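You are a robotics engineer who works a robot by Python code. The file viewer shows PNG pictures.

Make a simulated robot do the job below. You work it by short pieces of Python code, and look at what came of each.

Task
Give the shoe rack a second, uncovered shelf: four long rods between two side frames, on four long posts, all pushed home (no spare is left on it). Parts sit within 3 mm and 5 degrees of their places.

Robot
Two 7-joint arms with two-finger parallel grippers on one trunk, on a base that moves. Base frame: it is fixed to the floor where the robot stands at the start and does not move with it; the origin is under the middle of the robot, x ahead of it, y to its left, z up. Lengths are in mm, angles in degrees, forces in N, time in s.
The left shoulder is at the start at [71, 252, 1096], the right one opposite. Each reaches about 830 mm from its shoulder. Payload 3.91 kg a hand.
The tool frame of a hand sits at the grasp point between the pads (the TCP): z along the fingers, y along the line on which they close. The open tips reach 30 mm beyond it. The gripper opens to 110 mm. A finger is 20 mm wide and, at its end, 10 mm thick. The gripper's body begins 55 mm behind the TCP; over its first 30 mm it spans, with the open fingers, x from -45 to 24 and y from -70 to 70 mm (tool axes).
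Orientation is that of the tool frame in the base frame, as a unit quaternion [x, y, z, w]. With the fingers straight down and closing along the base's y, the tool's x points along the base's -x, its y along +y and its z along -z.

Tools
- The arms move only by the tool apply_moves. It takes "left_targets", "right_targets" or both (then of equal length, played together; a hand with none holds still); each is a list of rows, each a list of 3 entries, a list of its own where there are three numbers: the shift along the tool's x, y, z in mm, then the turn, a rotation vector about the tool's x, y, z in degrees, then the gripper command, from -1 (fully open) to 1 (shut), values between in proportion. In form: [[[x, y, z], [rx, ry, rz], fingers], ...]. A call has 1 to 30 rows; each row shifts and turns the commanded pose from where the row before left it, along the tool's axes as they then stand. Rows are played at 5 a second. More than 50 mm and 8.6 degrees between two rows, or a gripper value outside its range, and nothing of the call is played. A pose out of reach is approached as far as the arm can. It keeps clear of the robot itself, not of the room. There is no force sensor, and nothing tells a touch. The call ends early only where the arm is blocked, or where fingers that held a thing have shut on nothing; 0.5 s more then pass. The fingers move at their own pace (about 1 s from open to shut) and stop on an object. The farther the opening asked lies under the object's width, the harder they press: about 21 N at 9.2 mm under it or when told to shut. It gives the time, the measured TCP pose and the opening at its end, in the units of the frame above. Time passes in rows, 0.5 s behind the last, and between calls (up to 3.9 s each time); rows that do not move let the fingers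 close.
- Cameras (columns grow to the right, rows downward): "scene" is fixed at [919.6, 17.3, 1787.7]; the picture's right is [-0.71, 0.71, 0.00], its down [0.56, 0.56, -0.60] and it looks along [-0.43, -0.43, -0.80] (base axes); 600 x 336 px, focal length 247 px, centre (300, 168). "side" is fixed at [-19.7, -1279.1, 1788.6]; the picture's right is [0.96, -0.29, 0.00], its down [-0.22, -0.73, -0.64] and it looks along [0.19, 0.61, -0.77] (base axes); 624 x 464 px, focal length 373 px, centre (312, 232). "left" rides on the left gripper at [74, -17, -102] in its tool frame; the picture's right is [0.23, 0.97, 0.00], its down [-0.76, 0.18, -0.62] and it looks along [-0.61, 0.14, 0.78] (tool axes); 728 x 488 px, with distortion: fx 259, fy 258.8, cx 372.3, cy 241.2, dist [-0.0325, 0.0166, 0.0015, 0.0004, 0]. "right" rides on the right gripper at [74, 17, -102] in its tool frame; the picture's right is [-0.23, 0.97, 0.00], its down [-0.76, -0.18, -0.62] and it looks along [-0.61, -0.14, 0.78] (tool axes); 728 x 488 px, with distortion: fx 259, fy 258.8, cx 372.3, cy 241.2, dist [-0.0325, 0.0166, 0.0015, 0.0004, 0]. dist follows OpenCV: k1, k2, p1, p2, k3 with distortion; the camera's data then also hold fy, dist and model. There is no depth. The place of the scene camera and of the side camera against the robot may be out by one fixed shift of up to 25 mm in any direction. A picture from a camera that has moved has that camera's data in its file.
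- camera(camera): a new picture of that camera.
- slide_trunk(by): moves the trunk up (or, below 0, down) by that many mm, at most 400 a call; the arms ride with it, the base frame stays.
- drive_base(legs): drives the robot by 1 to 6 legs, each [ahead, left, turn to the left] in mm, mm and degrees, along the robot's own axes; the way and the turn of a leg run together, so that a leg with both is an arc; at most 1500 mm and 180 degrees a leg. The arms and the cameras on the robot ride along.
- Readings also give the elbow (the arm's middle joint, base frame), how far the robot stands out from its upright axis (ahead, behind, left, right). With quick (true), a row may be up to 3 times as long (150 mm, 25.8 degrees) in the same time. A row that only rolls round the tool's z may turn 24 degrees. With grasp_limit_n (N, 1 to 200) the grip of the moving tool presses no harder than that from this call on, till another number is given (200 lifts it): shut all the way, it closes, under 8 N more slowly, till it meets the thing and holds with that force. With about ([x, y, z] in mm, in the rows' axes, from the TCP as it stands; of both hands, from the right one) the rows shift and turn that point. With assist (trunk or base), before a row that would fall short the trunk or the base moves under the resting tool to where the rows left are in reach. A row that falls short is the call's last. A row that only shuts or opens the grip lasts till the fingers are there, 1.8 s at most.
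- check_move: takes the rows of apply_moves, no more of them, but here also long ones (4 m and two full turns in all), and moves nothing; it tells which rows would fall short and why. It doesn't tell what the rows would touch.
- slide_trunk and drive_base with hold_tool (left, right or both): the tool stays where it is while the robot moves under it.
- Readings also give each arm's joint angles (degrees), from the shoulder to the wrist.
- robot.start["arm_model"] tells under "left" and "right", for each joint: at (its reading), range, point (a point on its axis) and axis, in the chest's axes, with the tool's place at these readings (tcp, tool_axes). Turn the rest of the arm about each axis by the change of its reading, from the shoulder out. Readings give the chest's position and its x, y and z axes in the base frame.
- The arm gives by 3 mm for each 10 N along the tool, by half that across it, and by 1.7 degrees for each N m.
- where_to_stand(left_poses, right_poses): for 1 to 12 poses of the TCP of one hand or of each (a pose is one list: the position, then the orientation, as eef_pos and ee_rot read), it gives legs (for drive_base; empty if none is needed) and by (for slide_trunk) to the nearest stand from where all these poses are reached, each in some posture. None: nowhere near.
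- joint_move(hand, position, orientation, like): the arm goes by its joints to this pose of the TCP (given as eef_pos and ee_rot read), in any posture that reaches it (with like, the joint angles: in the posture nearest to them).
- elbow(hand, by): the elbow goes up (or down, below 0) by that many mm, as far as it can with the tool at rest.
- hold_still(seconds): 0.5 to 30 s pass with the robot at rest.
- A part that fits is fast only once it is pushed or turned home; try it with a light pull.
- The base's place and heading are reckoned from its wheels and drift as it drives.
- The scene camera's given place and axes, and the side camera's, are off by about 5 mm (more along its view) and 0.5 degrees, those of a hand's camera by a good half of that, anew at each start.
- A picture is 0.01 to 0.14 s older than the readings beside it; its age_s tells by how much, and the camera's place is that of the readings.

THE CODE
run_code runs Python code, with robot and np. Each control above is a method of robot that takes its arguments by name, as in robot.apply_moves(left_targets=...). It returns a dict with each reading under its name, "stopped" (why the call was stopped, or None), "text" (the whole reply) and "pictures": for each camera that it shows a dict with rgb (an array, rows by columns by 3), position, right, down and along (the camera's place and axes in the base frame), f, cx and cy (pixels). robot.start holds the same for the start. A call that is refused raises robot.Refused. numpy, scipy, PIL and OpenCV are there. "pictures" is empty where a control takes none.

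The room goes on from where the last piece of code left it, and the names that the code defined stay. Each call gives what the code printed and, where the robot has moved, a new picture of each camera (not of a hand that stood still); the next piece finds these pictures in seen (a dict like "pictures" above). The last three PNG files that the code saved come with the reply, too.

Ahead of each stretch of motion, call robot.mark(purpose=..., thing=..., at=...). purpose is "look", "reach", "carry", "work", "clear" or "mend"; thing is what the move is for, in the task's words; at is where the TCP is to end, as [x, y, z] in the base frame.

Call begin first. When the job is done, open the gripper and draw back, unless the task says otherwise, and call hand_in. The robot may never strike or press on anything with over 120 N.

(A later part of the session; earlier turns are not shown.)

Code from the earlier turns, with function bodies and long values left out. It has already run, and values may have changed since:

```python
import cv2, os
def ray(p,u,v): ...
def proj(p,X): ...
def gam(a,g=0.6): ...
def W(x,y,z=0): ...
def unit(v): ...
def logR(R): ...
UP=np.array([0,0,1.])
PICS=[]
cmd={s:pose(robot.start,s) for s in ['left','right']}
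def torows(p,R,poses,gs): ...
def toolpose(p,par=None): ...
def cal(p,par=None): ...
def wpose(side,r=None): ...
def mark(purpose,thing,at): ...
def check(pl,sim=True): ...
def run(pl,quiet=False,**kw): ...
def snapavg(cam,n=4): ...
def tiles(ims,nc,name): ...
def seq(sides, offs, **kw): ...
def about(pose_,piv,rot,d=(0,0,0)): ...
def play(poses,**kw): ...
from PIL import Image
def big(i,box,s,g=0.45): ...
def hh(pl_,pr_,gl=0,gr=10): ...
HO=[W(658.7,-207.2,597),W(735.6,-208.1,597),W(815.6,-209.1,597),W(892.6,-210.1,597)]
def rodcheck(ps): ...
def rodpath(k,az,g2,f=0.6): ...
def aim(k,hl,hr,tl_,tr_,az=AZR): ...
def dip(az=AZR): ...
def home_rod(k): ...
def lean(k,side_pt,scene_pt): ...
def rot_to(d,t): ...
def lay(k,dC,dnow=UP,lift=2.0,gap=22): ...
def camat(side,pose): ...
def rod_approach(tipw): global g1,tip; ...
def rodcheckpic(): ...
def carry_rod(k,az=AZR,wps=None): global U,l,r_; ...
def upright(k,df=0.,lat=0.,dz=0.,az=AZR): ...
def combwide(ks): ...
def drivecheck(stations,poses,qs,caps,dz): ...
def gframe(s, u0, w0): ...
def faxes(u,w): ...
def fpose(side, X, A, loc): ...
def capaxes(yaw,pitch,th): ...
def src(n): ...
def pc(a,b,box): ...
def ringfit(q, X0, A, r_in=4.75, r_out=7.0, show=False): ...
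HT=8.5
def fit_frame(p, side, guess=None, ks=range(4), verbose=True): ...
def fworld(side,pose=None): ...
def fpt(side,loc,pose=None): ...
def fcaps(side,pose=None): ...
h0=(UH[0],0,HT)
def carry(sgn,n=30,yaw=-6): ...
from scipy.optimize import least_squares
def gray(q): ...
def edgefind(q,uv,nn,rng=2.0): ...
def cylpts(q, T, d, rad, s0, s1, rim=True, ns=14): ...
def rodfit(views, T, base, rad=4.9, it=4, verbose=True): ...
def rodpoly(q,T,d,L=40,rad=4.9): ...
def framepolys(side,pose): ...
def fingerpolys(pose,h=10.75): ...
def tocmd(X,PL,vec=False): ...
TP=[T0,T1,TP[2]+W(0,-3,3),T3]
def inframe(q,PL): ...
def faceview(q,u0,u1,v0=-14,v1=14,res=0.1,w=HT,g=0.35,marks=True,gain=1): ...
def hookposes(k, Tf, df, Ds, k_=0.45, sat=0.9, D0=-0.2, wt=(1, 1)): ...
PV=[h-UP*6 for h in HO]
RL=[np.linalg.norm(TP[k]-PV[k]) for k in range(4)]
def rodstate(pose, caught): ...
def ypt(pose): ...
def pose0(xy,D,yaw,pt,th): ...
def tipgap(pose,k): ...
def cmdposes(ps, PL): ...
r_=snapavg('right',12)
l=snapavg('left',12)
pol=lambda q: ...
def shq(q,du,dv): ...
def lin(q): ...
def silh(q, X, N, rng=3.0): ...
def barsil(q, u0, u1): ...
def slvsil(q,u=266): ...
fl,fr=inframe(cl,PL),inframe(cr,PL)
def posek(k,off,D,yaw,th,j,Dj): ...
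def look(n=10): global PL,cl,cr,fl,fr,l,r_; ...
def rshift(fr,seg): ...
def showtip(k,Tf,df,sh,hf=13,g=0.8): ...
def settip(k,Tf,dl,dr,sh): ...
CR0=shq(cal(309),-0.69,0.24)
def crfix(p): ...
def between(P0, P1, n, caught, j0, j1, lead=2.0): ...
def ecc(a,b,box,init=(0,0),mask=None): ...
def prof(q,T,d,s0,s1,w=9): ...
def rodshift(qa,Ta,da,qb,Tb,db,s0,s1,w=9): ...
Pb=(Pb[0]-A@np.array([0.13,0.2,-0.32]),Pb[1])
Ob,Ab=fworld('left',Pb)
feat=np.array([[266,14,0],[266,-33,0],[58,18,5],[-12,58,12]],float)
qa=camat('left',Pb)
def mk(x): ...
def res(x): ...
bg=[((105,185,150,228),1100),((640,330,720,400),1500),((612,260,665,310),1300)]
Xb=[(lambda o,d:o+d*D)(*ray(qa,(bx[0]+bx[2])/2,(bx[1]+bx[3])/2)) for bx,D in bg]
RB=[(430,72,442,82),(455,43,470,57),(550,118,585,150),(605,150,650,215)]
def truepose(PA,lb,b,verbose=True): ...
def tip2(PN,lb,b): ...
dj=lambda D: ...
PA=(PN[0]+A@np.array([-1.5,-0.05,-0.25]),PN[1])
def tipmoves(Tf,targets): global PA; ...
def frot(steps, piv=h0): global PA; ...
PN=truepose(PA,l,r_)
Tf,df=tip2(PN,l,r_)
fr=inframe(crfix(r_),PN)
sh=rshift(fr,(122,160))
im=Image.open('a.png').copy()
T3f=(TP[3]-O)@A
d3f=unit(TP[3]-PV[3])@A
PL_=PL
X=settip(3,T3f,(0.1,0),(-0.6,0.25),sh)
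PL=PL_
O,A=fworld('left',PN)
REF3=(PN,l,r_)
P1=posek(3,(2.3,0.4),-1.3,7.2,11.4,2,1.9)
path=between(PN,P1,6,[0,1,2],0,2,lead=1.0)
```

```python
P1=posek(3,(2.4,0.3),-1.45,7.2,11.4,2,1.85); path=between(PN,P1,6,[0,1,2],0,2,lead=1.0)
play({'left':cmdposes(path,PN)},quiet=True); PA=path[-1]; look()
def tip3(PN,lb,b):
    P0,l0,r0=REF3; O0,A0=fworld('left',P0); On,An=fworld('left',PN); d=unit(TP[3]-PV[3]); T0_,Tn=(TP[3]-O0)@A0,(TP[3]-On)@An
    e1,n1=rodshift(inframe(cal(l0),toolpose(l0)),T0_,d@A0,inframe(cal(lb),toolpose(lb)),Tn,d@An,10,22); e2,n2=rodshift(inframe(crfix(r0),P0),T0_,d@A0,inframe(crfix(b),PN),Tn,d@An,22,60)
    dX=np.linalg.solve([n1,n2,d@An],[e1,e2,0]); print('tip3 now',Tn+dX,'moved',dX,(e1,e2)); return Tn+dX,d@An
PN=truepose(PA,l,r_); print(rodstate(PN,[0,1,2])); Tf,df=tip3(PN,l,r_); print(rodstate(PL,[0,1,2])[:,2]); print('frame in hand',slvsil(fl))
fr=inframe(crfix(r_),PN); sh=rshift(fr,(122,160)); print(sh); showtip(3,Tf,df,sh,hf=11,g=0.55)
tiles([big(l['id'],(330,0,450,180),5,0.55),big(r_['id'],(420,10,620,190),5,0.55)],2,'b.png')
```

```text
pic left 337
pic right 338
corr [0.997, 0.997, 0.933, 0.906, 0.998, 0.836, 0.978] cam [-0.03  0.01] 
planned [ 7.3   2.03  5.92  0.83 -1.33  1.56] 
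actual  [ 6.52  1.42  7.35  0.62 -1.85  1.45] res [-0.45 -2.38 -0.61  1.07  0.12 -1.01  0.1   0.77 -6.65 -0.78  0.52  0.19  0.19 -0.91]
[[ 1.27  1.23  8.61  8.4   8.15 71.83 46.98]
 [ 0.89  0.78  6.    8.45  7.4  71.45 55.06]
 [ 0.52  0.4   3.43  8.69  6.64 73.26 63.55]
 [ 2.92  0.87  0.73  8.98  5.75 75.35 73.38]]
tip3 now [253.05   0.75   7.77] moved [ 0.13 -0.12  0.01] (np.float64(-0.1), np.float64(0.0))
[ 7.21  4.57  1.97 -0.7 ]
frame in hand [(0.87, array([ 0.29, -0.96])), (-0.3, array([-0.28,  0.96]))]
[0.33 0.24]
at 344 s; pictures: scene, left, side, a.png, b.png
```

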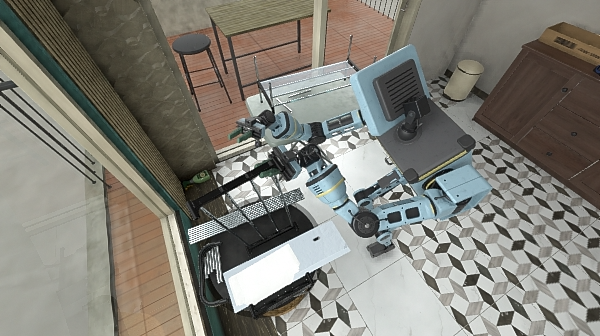

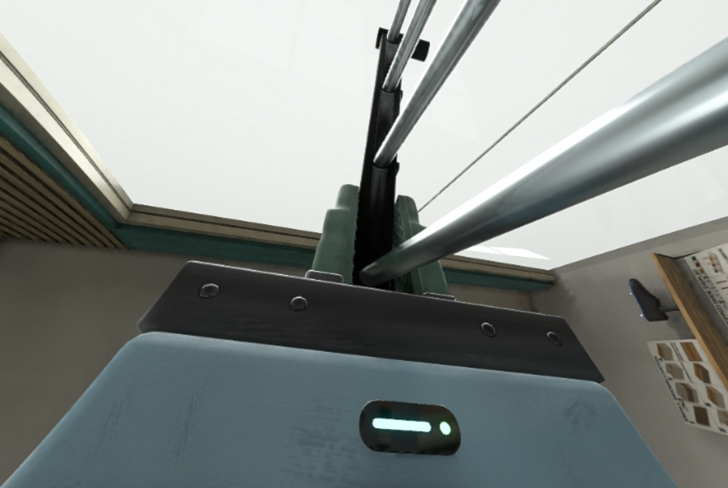

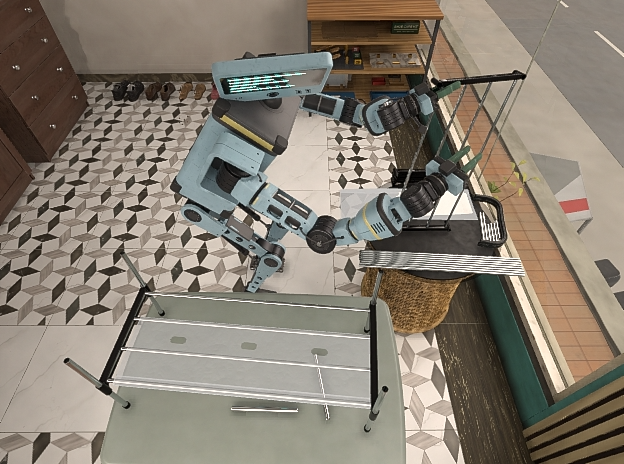

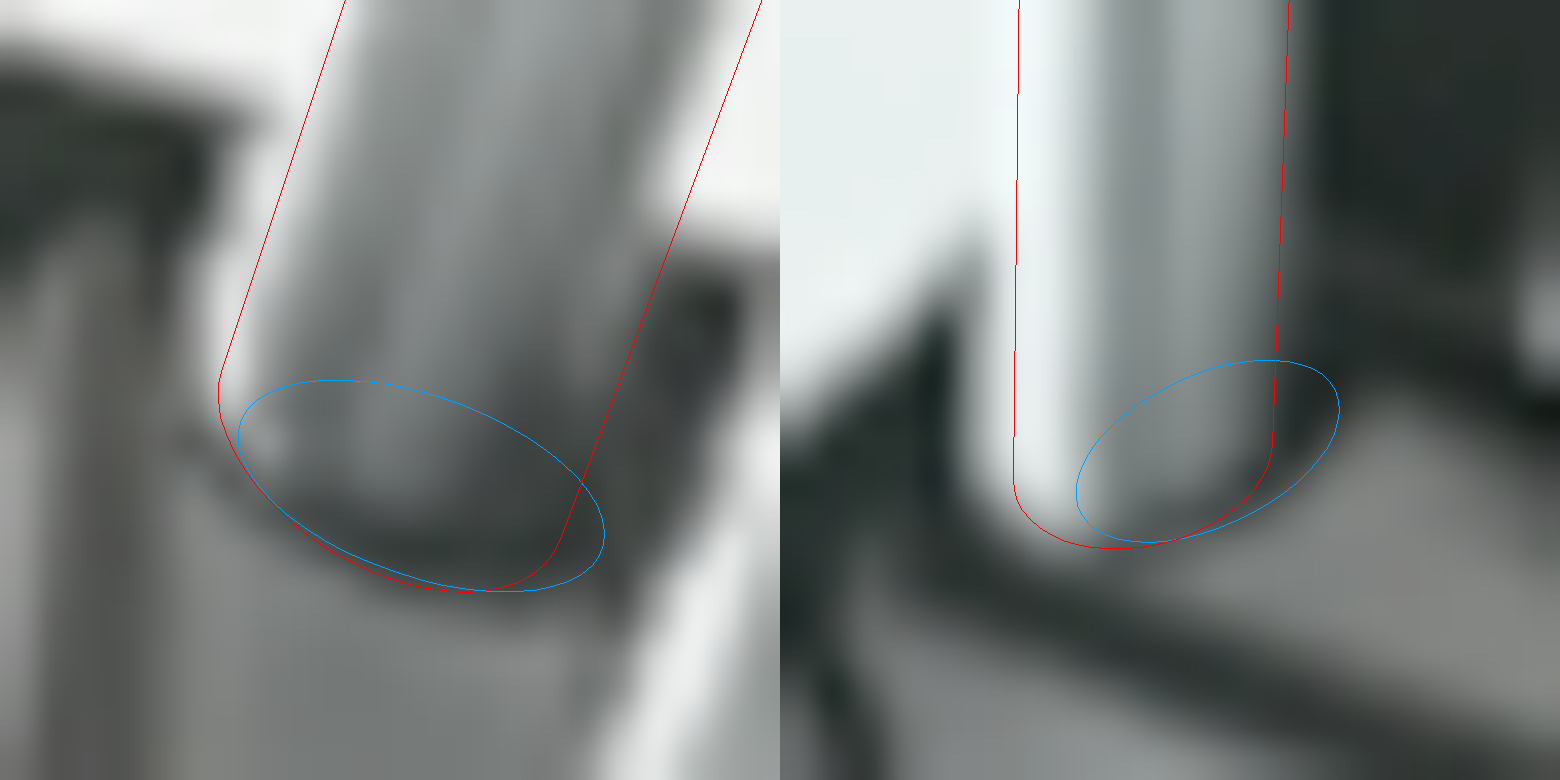

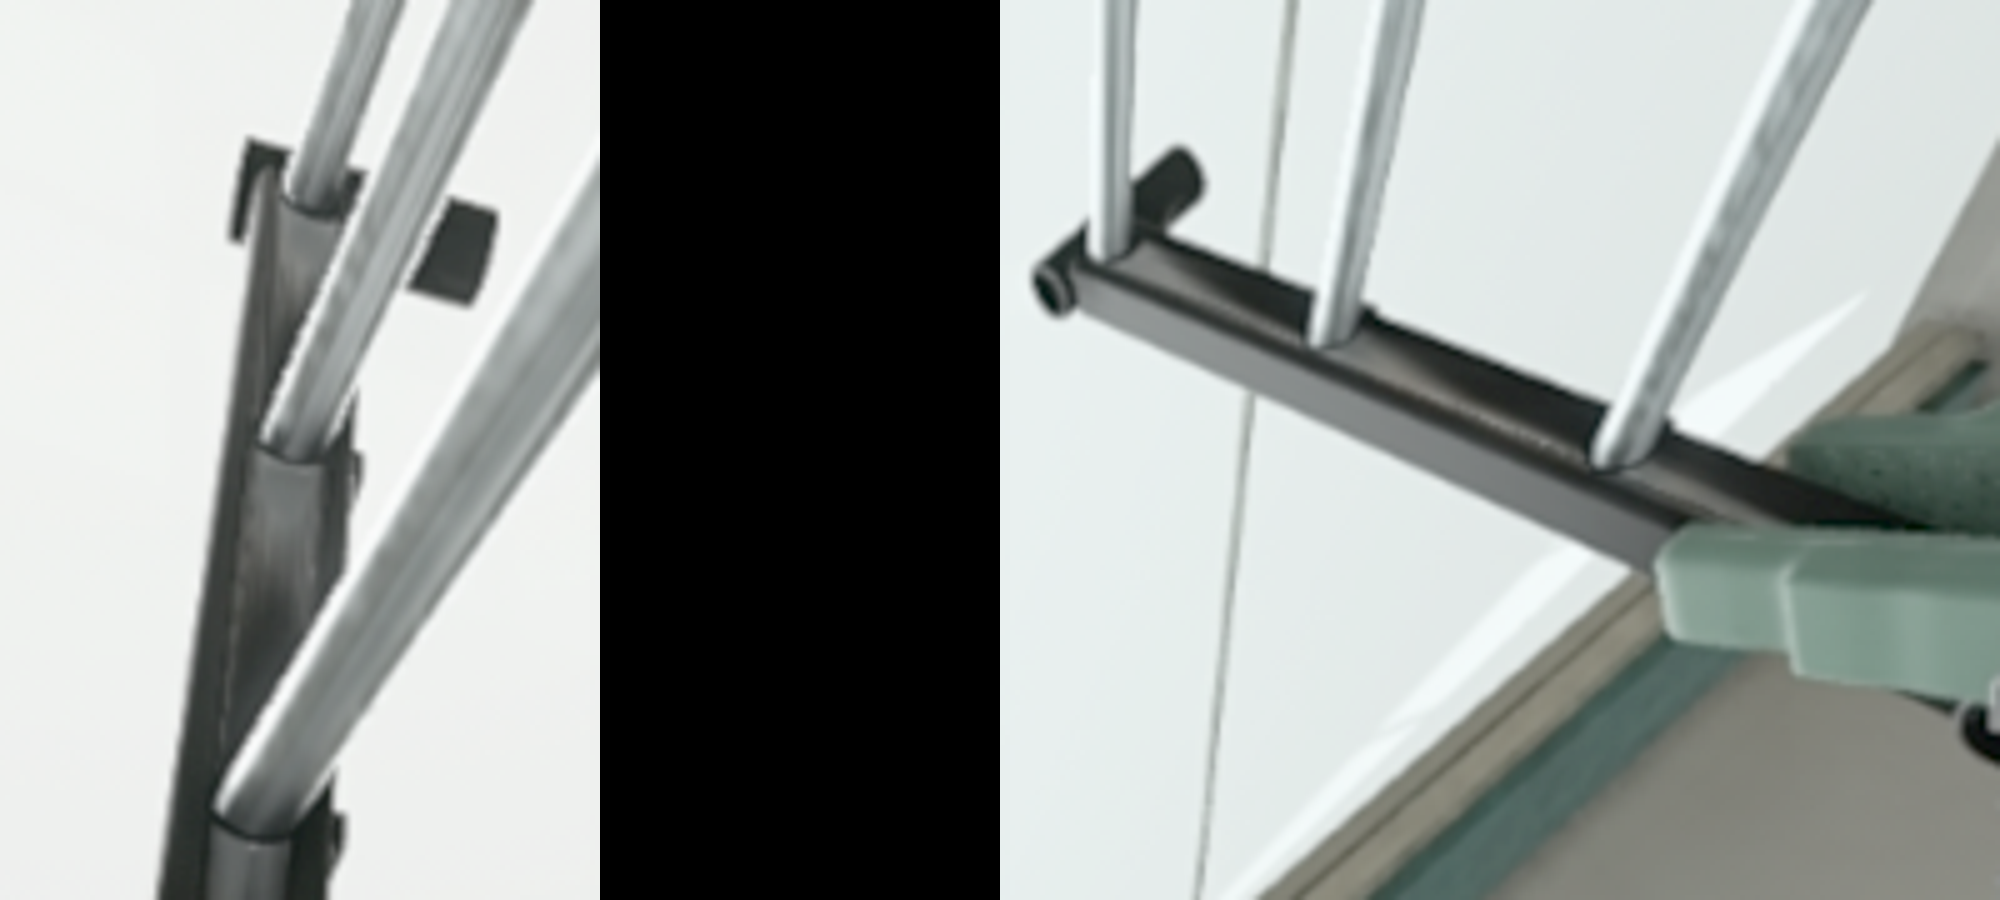

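```python
def rebase_ref():
    global Pb,Ob,Ab,qa,Xb,bg,RB,RL_,RR_
    dl=proj(camat('left',PN),np.array(Xb))-proj(qa,np.array(Xb)); dr=proj(CR0,fpt('left',feat,PN))-proj(CR0,fpt('left',feat,Pb))
    mv=lambda bx,d:tuple(int(x) for x in np.array(bx)+np.tile(np.round(d),2))
    bg=[(mv(bx,d),D) for (bx,D),d in zip(bg,dl)]; bg=[((bx[0],bx[1],min(bx[2],712),bx[3]),D) for bx,D in bg]; RB=[mv(bx,d) for bx,d in zip(RB,dr)]
    Pb=PN; Ob,Ab=fworld('left',Pb); qa=camat('left',Pb); Xb=[(lambda o,d:o+d*D)(*ray(qa,(bx[0]+bx[2])/2,(bx[1]+bx[3])/2)) for bx,D in bg]; RL_,RR_=l,r_
def truepose(PA,lb,b,verbose=True):
    xp=np.r_[(fpt('left',[173,0,HT],PA)-fpt('left',[173,0,HT],Pb))@Ab,logR(PA[1]@Pb[1].T)@Ab]
    pr=proj(CR0,fpt('left',feat,PA))-proj(CR0,fpt('left',feat,Pb)); plf=proj(camat('left',PA),np.array(Xb))-proj(qa,np.array(Xb))
    E=[ecc(RR_,b,bx,i) for bx,i in zip(RB,pr)]; El=[ecc(RL_,lb,bx,i) for (bx,_),i in zip(bg,plf)]; ob=np.array([e[1] for e in E]); obl=np.array([e[1] for e in El])
    def res(x):
        P_=mk(x); return np.r_[(proj(CR0,fpt('left',feat,P_))-proj(CR0,fpt('left',feat,Pb))-ob).ravel()/0.1,(proj(camat('left',P_),np.array(Xb))-proj(qa,np.array(Xb))-obl).ravel()/0.15,(x-xp)/[0.6,0.8,5,0.3,2,0.4]]
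    s=least_squares(res,xp,loss='soft_l1')
    if verbose: print('corr',[e[0] for e in E+El],'\nplanned',xp,'\nactual ',s.x,'res',res(s.x)[:14])
    return mk(s.x)
rebase_ref()
tipmoves(Tf,[(252.7,0.55,0.5),(252.1,0.2,0.45),(251.5,-0.15,0.45),(251.0,-0.4,0.45)])
PN=truepose(PA,l,r_); print(rodstate(PN,[0,1,2])); Tf,df=tip3(PN,l,r_); print(rodstate(PL,[0,1,2])[:,2]); print('frame in hand',slvsil(fl))
fr=inframe(crfix(r_),PN); sh=rshift(fr,(122,160)); print(sh); showtip(3,Tf,df,sh,hf=11,g=0.55)
```

```text
pic left 339
pic right 340
corr [0.998, 0.997, 0.946, 0.982, 0.999, 0.997, 0.997] 
planned [ 2.05  1.15 -0.28  0.    0.    0.  ] 
actual  [ 2.75  1.79 -0.22 -0.03  0.05 -0.01] res [-0.14  1.07  0.24  0.09 -6.59 -1.32  2.62  0.41 -0.71  1.82 -0.31 -0.63  0.78  0.62]
[[ 1.2   1.15  7.87  8.7   8.35 74.72 45.51]
 [ 0.8   0.7   5.22  8.74  7.6  74.32 53.6 ]
 [ 0.41  0.31  2.6   8.99  6.83 76.1  62.11]
 [ 0.17 -0.91  0.45  9.02  5.79 75.35 73.38]]
tip3 now [251.68  -0.82   8.3 ] moved [1.51 0.09 0.25] (np.float64(0.30000000000000004), np.float64(1.1))
[ 6.75  4.06  1.38 -0.88]
frame in hand [(0.9, array([ 0.29, -0.96])), (-0.31, array([-0.28,  0.96]))]
[0.44 0.16]
at 345 s; pictures: scene, side, a.png
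```

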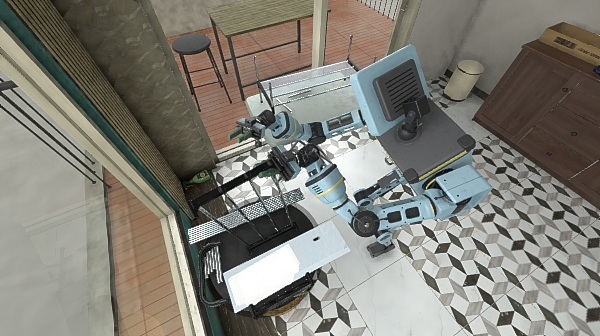

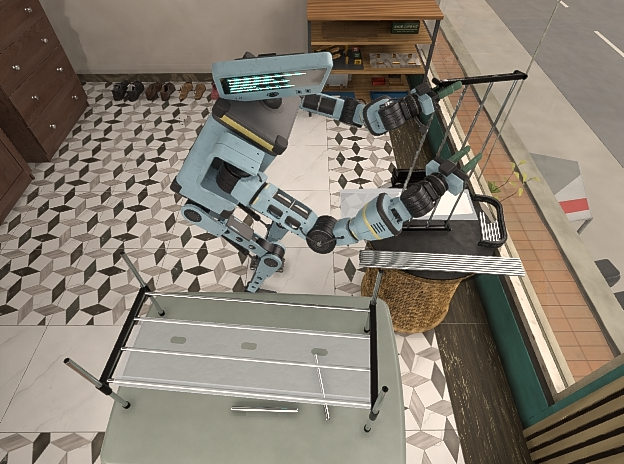

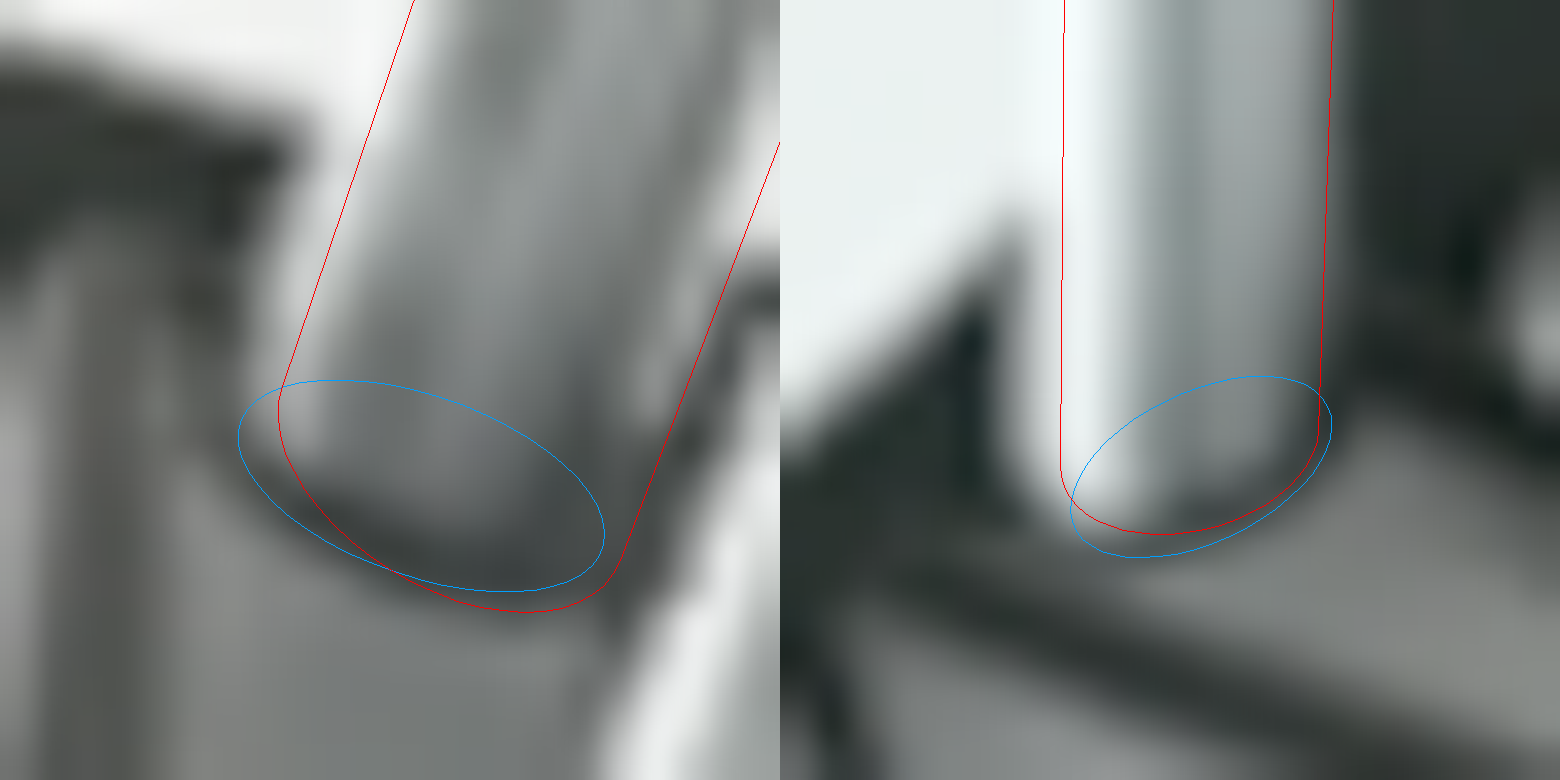

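```python
frot([(0,-0.5,0,0,0,0),(0,-0.9,0,0,0,0),(0,-0.9,0,0,-0.08,0),(0,-0.85,0,0,-0.2,0),(0,-0.65,0,0,-0.35,0),(-0.1,-0.5,0,0,-0.6,0),(-0.3,-0.5,0,0,-0.9,0)])
PN=truepose(PA,l,r_); print(rodstate(PN,[0,1,2])); Tf,df=tip3(PN,l,r_); print(rodstate(PL,[0,1,2])[:,2]); print('frame in hand',slvsil(fl))
fr=inframe(crfix(r_),PN); sh=rshift(fr,(122,160)); print(sh); showtip(3,Tf,df,sh,hf=11,g=0.55)
```

```text
pic left 341
pic right 342
corr [0.998, 0.993, 0.965, 0.984, 0.998, 0.989, 0.992] 
planned [ 2.44  1.29  2.25 -0.03 -0.85 -0.01] 
actual  [ 2.12  1.54  0.95 -0.16 -0.67  0.18] res [ 0.14  0.11 -0.55  0.34 -3.83 -0.79  2.18  0.31 -1.65  0.44  0.13  0.06  0.23 -0.52]
[[ 1.02  1.07  7.32  7.94  8.35 73.9  46.31]
 [ 0.78  0.74  5.55  8.    7.64 73.68 54.02]
 [ 0.56  0.47  3.86  8.25  6.91 75.65 62.17]
 [ 0.77 -0.92  2.6   8.33  5.88 75.35 73.38]]
tip3 now [250.53  -0.03   5.96] moved [-0.24  0.89  0.06] (np.float64(0.8500000000000001), np.float64(0.5))
[5.66 3.84 2.08 0.74]
frame in hand [(0.98, array([ 0.29, -0.96])), (-0.32, array([-0.28,  0.96]))]
[0.46 0.23]
at 347 s; pictures: scene, side, a.png
```

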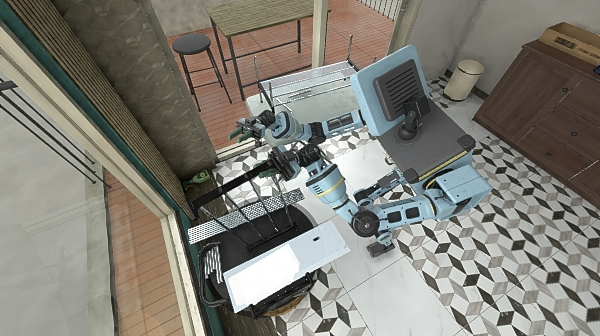

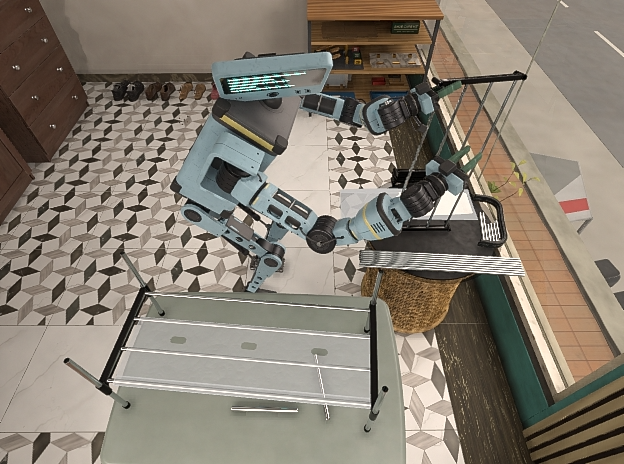

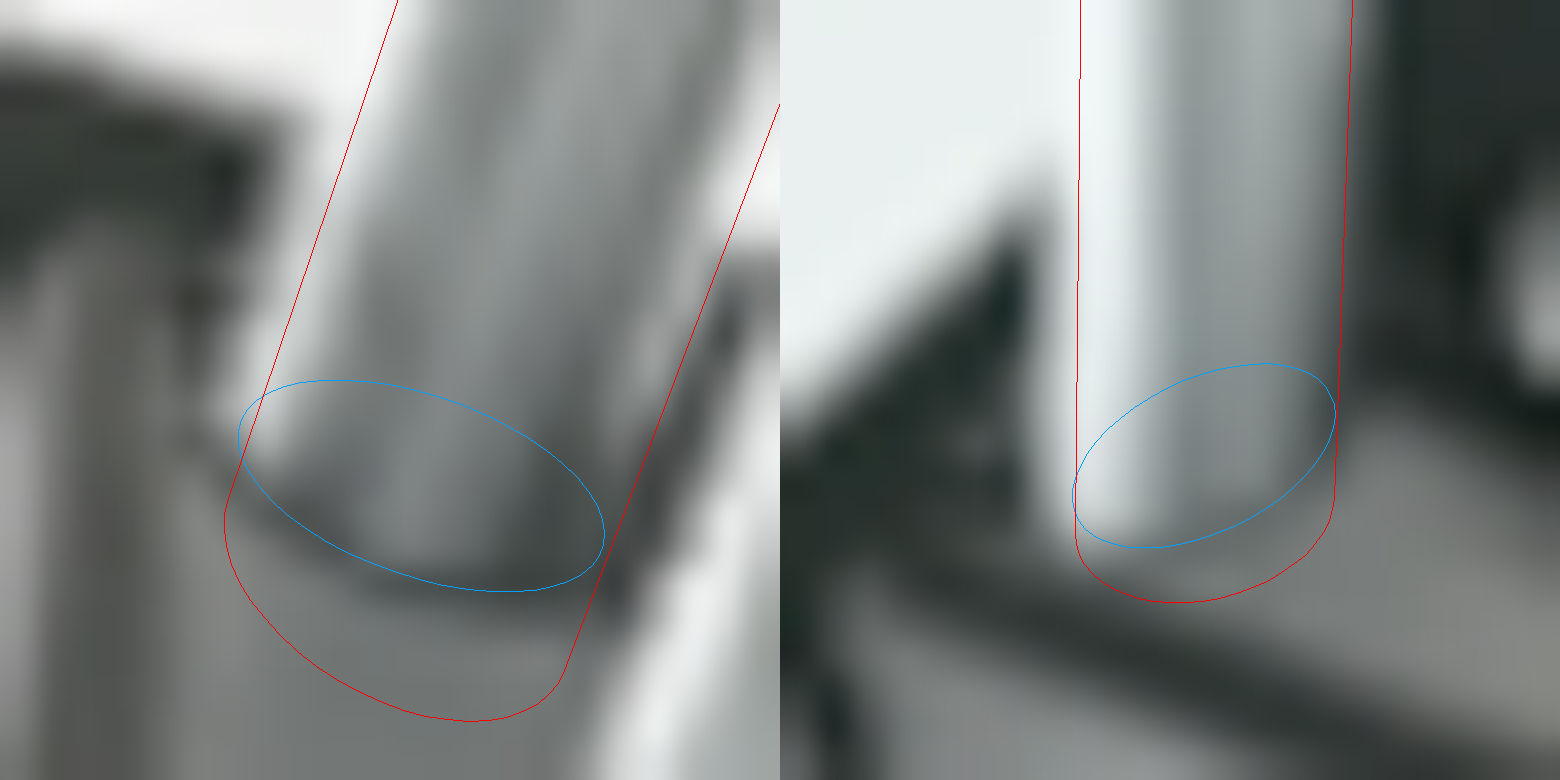

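```python
ALL=[0,1,2,3]
def plumb(D0,D3):
    mkp=lambda x:fpose('left',W(659.6,-211.6,1205+x[0]),capaxes(0.5,x[1],0),h0)
    return mkp(least_squares(lambda x:rodstate(mkp(x),ALL)[[0,3],2]-[D0,D3],[0,0]).x)
P1=plumb(9.5,9.5); path=between(PN,P1,14,ALL,0,3,lead=1.4)
for p in path[::2]+[P1]: st=rodstate(p,ALL); print(st[:,2],st[0,3:],st[3,3:],hh(p,cmd['right'],21,30))
ps=cmdposes(path,PN); pl={'left':(ps,torows(*cmd['left'],ps,[1]*len(ps)))}; assert check(pl)
mark('work','side frame onto the long rods',ps[-1][0]); run(pl); PA=P1; look()
print(rodstate(PL,ALL)); fr=inframe(crfix(r_),PA); sh=rshift(fr,(122,155)); print(sh,'frame in hand',slvsil(fl))
Image.fromarray(gam(r_['rgb'],0.6)).resize((1456,976),Image.BICUBIC).save('b.png')
```

```text
[7.54 5.92 4.4  3.23] [ 7.72  8.22 72.83 45.66] [ 8.08  5.88 74.13 71.21] 148
[7.97 6.63 5.45 4.62] [ 6.77  7.28 65.07 40.94] [ 7.13  5.19 66.85 63.95] 146
[8.41 7.33 6.48 6.02] [ 5.35  5.74 52.03 33.01] [ 5.7   4.06 54.41 51.62] 144
[8.85 8.02 7.52 7.41] [ 3.7   3.96 36.32 23.46] [ 4.04  2.77 39.25 36.71] 141
[9.28 8.72 8.57 8.8 ] [ 2.05  2.24 20.6  13.89] [ 2.38  1.54 23.89 21.72] 137
[9.5  9.06 9.1  9.5 ] [0.76 0.86 7.5  5.93] [ 1.08  0.57 10.96  9.18] 134
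[9.5  9.04 9.09 9.5 ] [ 0.05  0.06 -0.32  1.17] [0.37 0.02 3.18 1.69] 133
[9.5  9.04 9.09 9.5 ] [-0.05 -0.05 -1.42  0.5 ] [ 0.27 -0.06  2.08  0.63] 133
   sim left 4 [ 733. -177. 1201.] q [112.  -2. -54.  81. -41. -78.  68.] err 0.1 elbow [497.  54. 968.]
   sim left 8 [ 702. -196. 1203.] q [112.  -2. -55.  87. -38. -80.  62.] err 0.0 elbow [496.  52. 966.]
   sim left 12 [ 682. -209. 1203.] q [112.  -3. -56.  90. -37. -81.  58.] err 0.0 elbow [495.  50. 966.]
   sim left 13 [ 681. -210. 1203.] q [112.  -3. -56.  90. -37. -81.  58.] err 0.0 elbow [495.  50. 966.]
check: 14 rows; every row is in reach
t 350.1 stopped: None | base [ 52.37 -88.09] -9.7 chest [ 120.9  -101.06 1032.3 ] trunk [-281.0, 233.0]
  left room [ 679.18 -209.82 1204.71] off cmd [-1.43  0.18  1.82] [-0.33, -0.13, 0.06] gap 21.5 q [113  -2 -57  90 -36 -82  58] elbow [496.  53. 968.]
  right room [ 765.02 -411.59 1125.35] off cmd [ 0.02 -1.59  0.35] [-0.09, -0.07, -0.12] gap 30.0 q [ 94  15  -8  73  91 -40 -50] elbow [ 370. -482.  881.]
pic left 343
pic right 344
[[ 0.02  0.07  8.26  0.12  0.47 -1.36  1.88]
 [ 0.02  0.07  7.58  0.17  0.52 -0.8   1.3 ]
 [ 0.06  0.07  7.4   0.43  0.57  1.96  0.87]
 [ 0.06  0.05  7.58  0.44  0.4   2.12  2.65]]
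[6719422.31 3210389.49] frame in hand [(-0.33, array([ 0.29, -0.96])), (-0.75, array([ 0.28, -0.96]))]
at 350 s; pictures: scene, left, side, b.png
```

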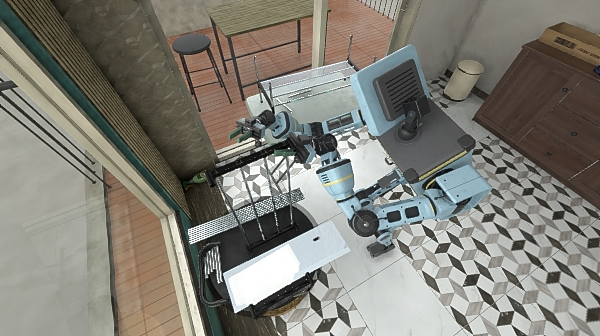

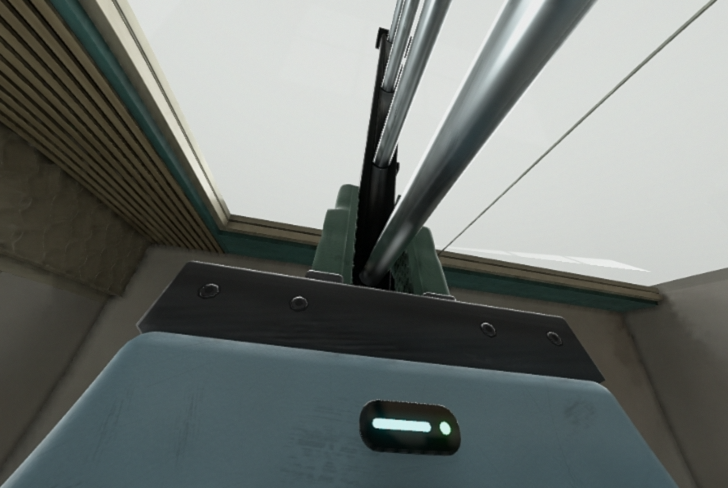

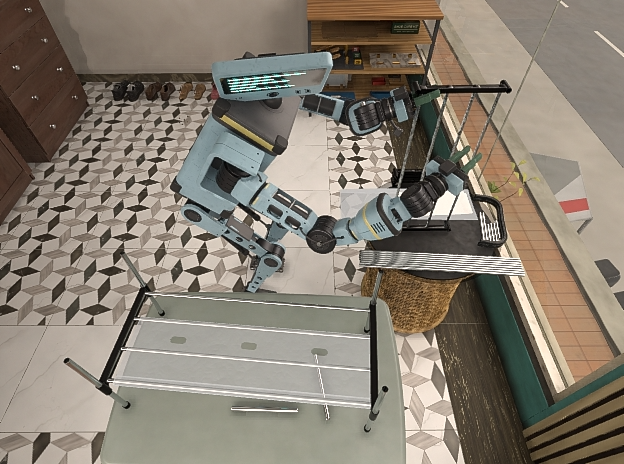

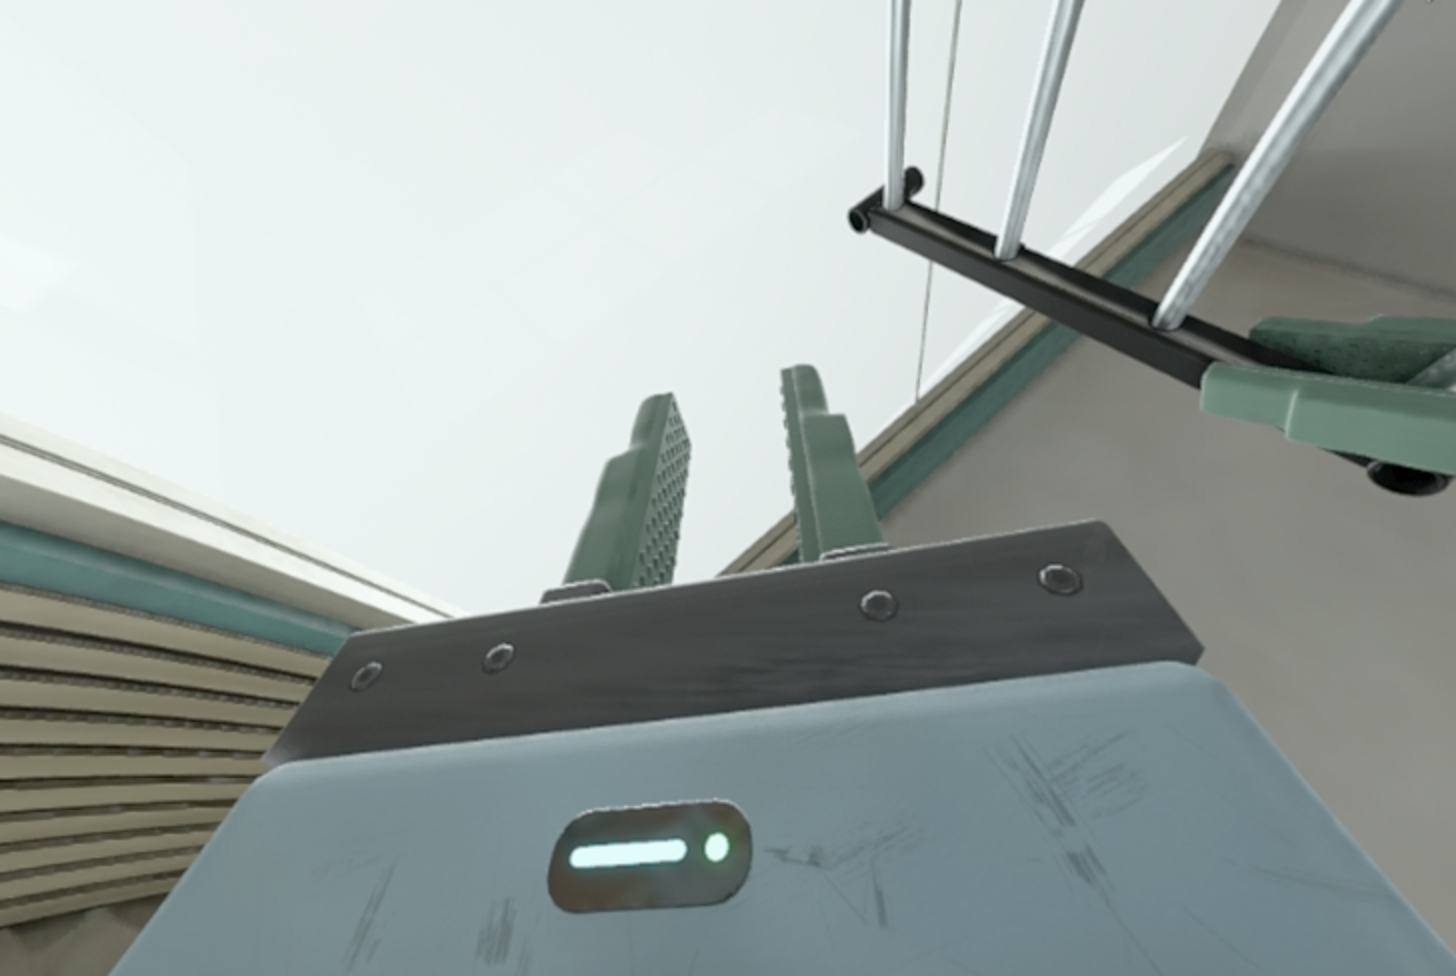

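```python
R0=r_; P0=PA; FE=np.array([[266,14,0],[0,14,0]],float); BX=[(422,100,440,120),(680,228,726,252)]
JZ=[(proj(CR0,fpt('left',f,P0)-UP)-proj(CR0,fpt('left',f,P0)))[0] for f in FE]
def sunk(g):
    p=snapavg('right',4); out=[]
    for bx,j in zip(BX,JZ):
        c,d=ecc(R0,p,bx,j*g); out.append((c,round(float(d@j/(j@j)),2),round(float(np.cross(np.r_[j,0],np.r_[d,0])[2]/np.linalg.norm(j)),2)))
    print('cmd',round(float(C0z-cmd['left'][0][2]),1),'sunk far, near',out,'read',round(float(wpose('left')[0][2]),1)); return p
C0z=cmd['left'][0][2]
seq(['left'],[-UP*1.5,-UP*3],quiet=True); sunk(3)
seq(['left'],[-UP*1.5,-UP*3],quiet=True); sunk(4.5)
seq(['left'],[-UP*2,-UP*4],quiet=False); r_=sunk(5)
```

```text
pic right 345
cmd 3.0 sunk far, near [(0.999, 1.96, -0.04), (0.991, 2.34, 0.82)] read 1201.7
pic right 346
cmd 6.0 sunk far, near [(0.999, 3.87, -0.76), (0.98, 3.33, -0.39)] read 1200.2
t 352.0 stopped: None | base [ 52.37 -88.09] -9.7 chest [ 119.59 -100.77 1033.2 ] trunk [-281.0, 233.0]
  left room [ 679.54 -210.02 1200.  ] off cmd [-1.06 -0.01  7.11] [-0.38, -0.36, 0.0] gap 21.3 q [112  -2 -57  90 -37 -82  59] elbow [497.  52. 966.]
  right room [ 763.96 -410.49 1126.24] off cmd [-1.04 -0.49  1.24] [-0.01, -0.07, -0.13] gap 30.0 q [ 94  15  -8  73  91 -40 -50] elbow [ 370. -482.  881.]
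pic right 347
cmd 10.0 sunk far, near [(0.998, 4.54, -0.38), (0.976, 4.62, -0.0)] read 1200.0
at 352 s; pictures: scene, left, side
```

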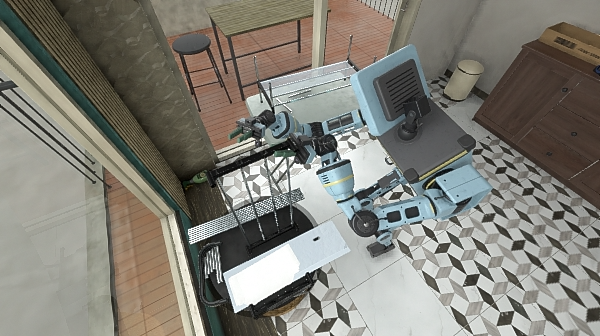

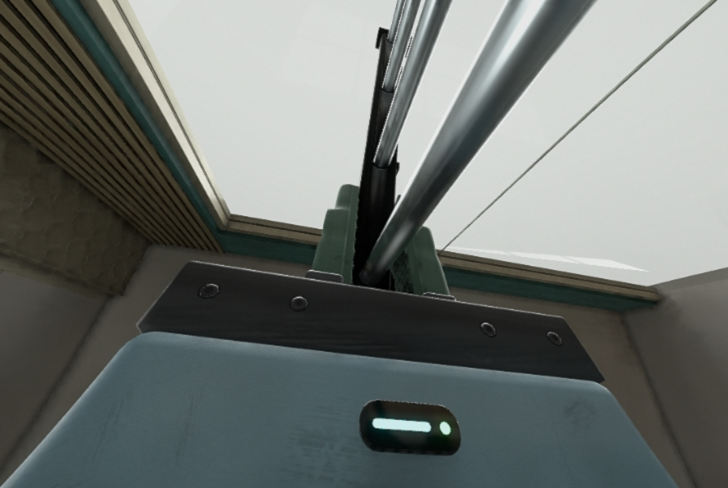

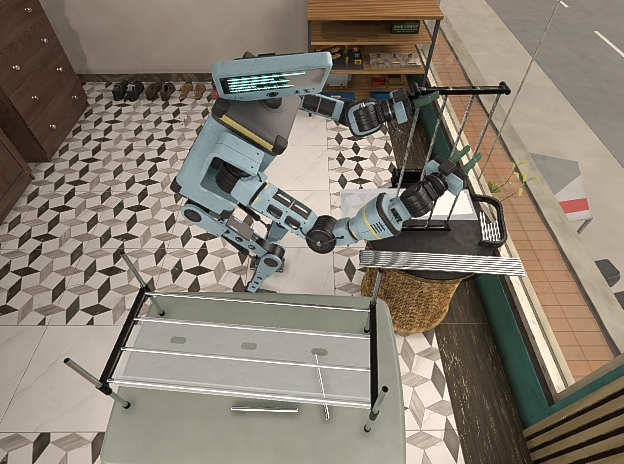

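```python
sd0=snapavg('side',6); sc0=snapavg('scene',6); l1=snapavg('left',4)
seq(['left'],[UP*4,UP*8,UP*11],quiet=True); sunk(-1)
sd=snapavg('side',6); sc=snapavg('scene',6)
print('F1 side',[ecc(sd0,sd,bx) for bx in [(445,222,455,234),(415,226,445,234)]],'scene',[ecc(sc0,sc,bx) for bx in [(290,220,302,234),(244,244,254,257)]])
print('expected for 4.5 mm',proj(cal(sd),HO[3]+UP*4.5)-proj(cal(sd),HO[3]),proj(cal(sc),HO[0]+UP*4.5)-proj(cal(sc),HO[0]))
l2=snapavg('left',4); print('frame in hand',ecc(l,l1,(372,22,388,52)),ecc(l,l2,(372,22,388,52)),ecc(PICS[304],l2,(372,22,386,52)))
tiles([big(sd0['id'],(375,205,465,240),9,0.5),big(sd['id'],(375,205,465,240),9,0.5),big(sc0['id'],(235,205,325,262),9,0.5),big(sc['id'],(235,205,325,262),9,0.5)],2,'a.png')
```

```text
pic side 348
pic scene 349
pic left 350
pic right 351
cmd -1.0 sunk far, near [(0.999, 1.72, -0.54), (0.997, -0.49, 0.35)] read 1205.5
pic side 352
pic scene 353
F1 side [(0.993, array([-0.01,  0.03])), (0.999, array([-0.02, -0.  ]))] scene [(0.96, array([-0.04, -0.07])), (0.987, array([0.01, 0.01]))]
expected for 4.5 mm [[ 0.29 -0.7 ]] [[-0.03 -0.36]]
pic left 354
frame in hand (0.999, array([ 0.02, -0.11])) (0.997, array([ 0.15, -0.54])) (0.997, array([ 0.18, -0.64]))
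at 353 s; pictures: scene, left, side, a.png
```

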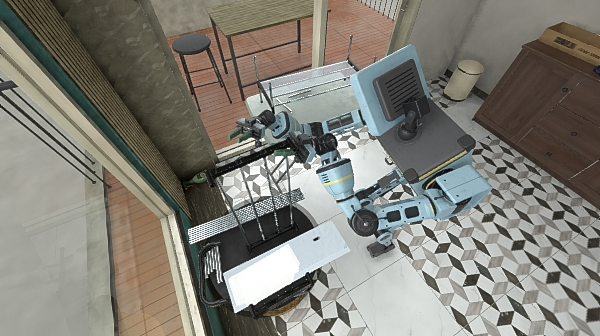

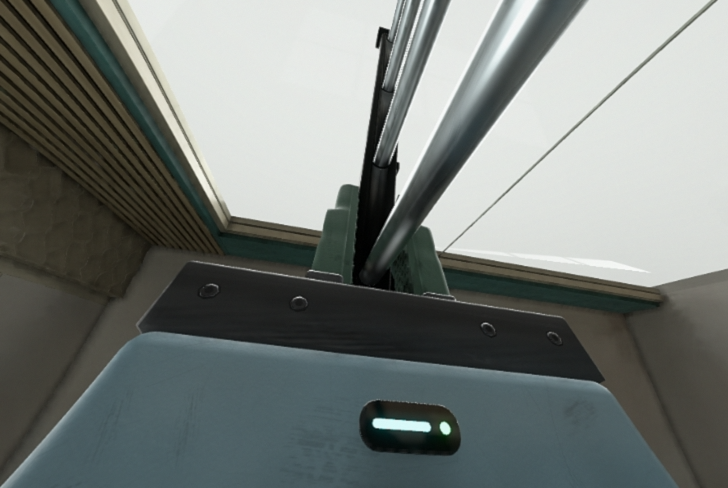

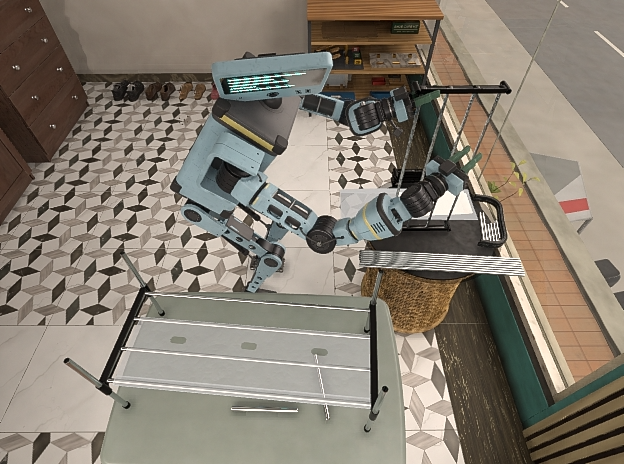

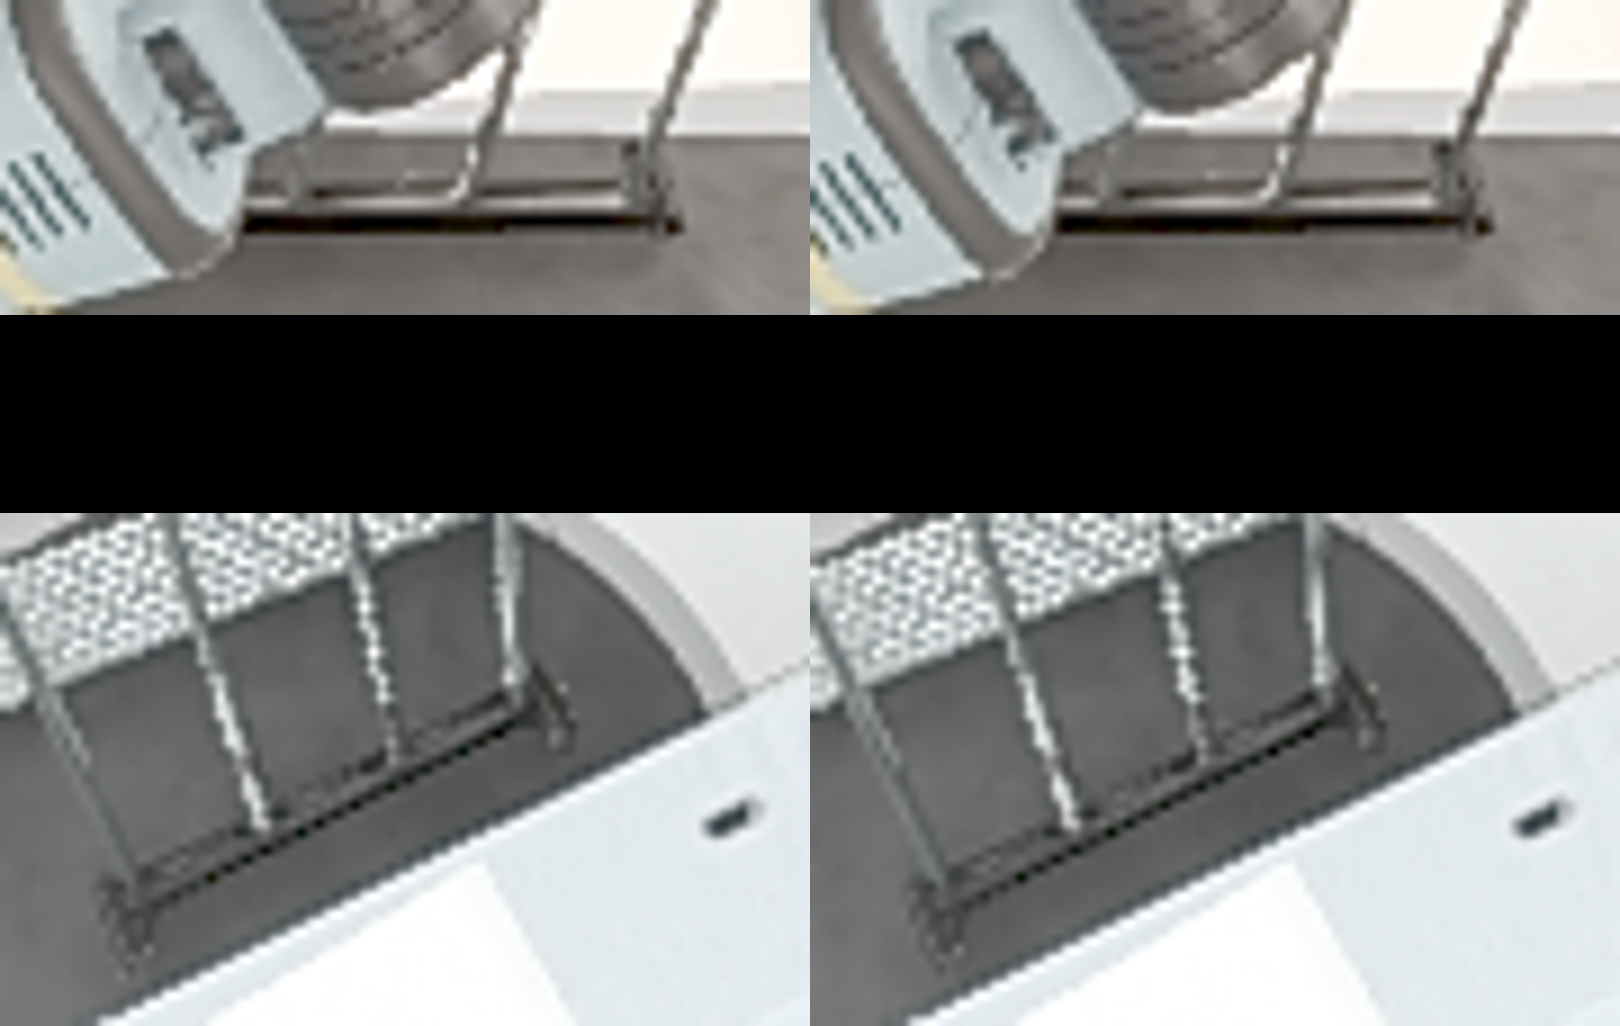

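```python
l2=snapavg('left',16); ims=[]; UW=[]
for p in (l,l1,l2):
    q=inframe(cal(p),toolpose(p)); T=np.array([16,0,HT]); base=np.array([16,0,620.])
    best=None
    for it in range(3):
        obs=[]; uv,nn=cylpts(q,T,unit(T-base),4.95,30,92,False); t,g=edgefind(q,uv,nn,[9,4,2][it]); o_=uv+t[:,None]*nn
        f=lambda x:np.r_[((cylpts(q,T+[x[2],x[3],0],unit(T-base-[x[0],x[1],0]),4.95,30,92,False)[0]-o_)*nn).sum(1)*np.clip(g/40,0,1)/0.3,x[2:]/0.1]
        s=least_squares(f,np.zeros(4),loss='cauchy',f_scale=[8,3,1][it]); base=base+[s.x[0],s.x[1],0]
    d=unit(T-base); print(p['id'],'rod0 tilt',np.degrees(d[:2]))
    c=q['position']-T; e1=unit(c-d*(c@d)); e2=np.cross(d,e1); S,Bq=np.meshgrid(np.arange(30,97,0.06),np.radians(np.arange(-65,65,0.5)))
    X=T-S.ravel()[:,None]*d+4.95*(np.cos(Bq).ravel()[:,None]*e1+np.sin(Bq).ravel()[:,None]*e2); uv=proj(q,X).astype(np.float32)
    I=cv2.remap(gray(q).mean(2),uv[:,0].reshape(S.shape),uv[:,1].reshape(S.shape),cv2.INTER_CUBIC); Hh=cv2.GaussianBlur(I,(0,0),2)-cv2.GaussianBlur(I,(0,0),sigmaX=40,sigmaY=2); UW.append(Hh)
    ims.append(Image.fromarray((128+Hh*40).clip(0,255).astype(np.uint8)).convert('RGB'))
tiles(ims,1,'a.png')
for p in (l,l1,l2): print(np.round(ypt(toolpose(p)),2))
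print([ecc(l,l2,bx) for bx in [(205,195,250,235),(640,280,690,320)]],[ecc(l,l1,bx) for bx in [(205,195,250,235),(640,280,690,320)]])
print('holes in hand',[ecc(l,l2,bx) for bx in [(364,140,392,180),(374,78,398,100)]],[ecc(l,l1,bx) for bx in [(364,140,392,180),(374,78,398,100)]])
```

```text
pic left 355
343 rod0 tilt [-0.21  1.06]
350 rod0 tilt [-2.82  2.88]
355 rod0 tilt [-3.45  2.63]
[0.66 0.25 0.64]
[0.59 0.47 0.74]
[ 0.63 -0.02  0.45]
[(0.998, array([0.62, 1.75])), (0.997, array([1.3 , 0.95]))] [(0.999, array([ 0.27, -0.37])), (0.997, array([-1.11, -0.17]))]
holes in hand [(0.996, array([ 0.04, -0.35])), (0.886, array([0.13, 0.13]))] [(0.998, array([0.01, 0.09])), (0.957, array([0.16, 0.61]))]
at 353 s; pictures: a.png
```

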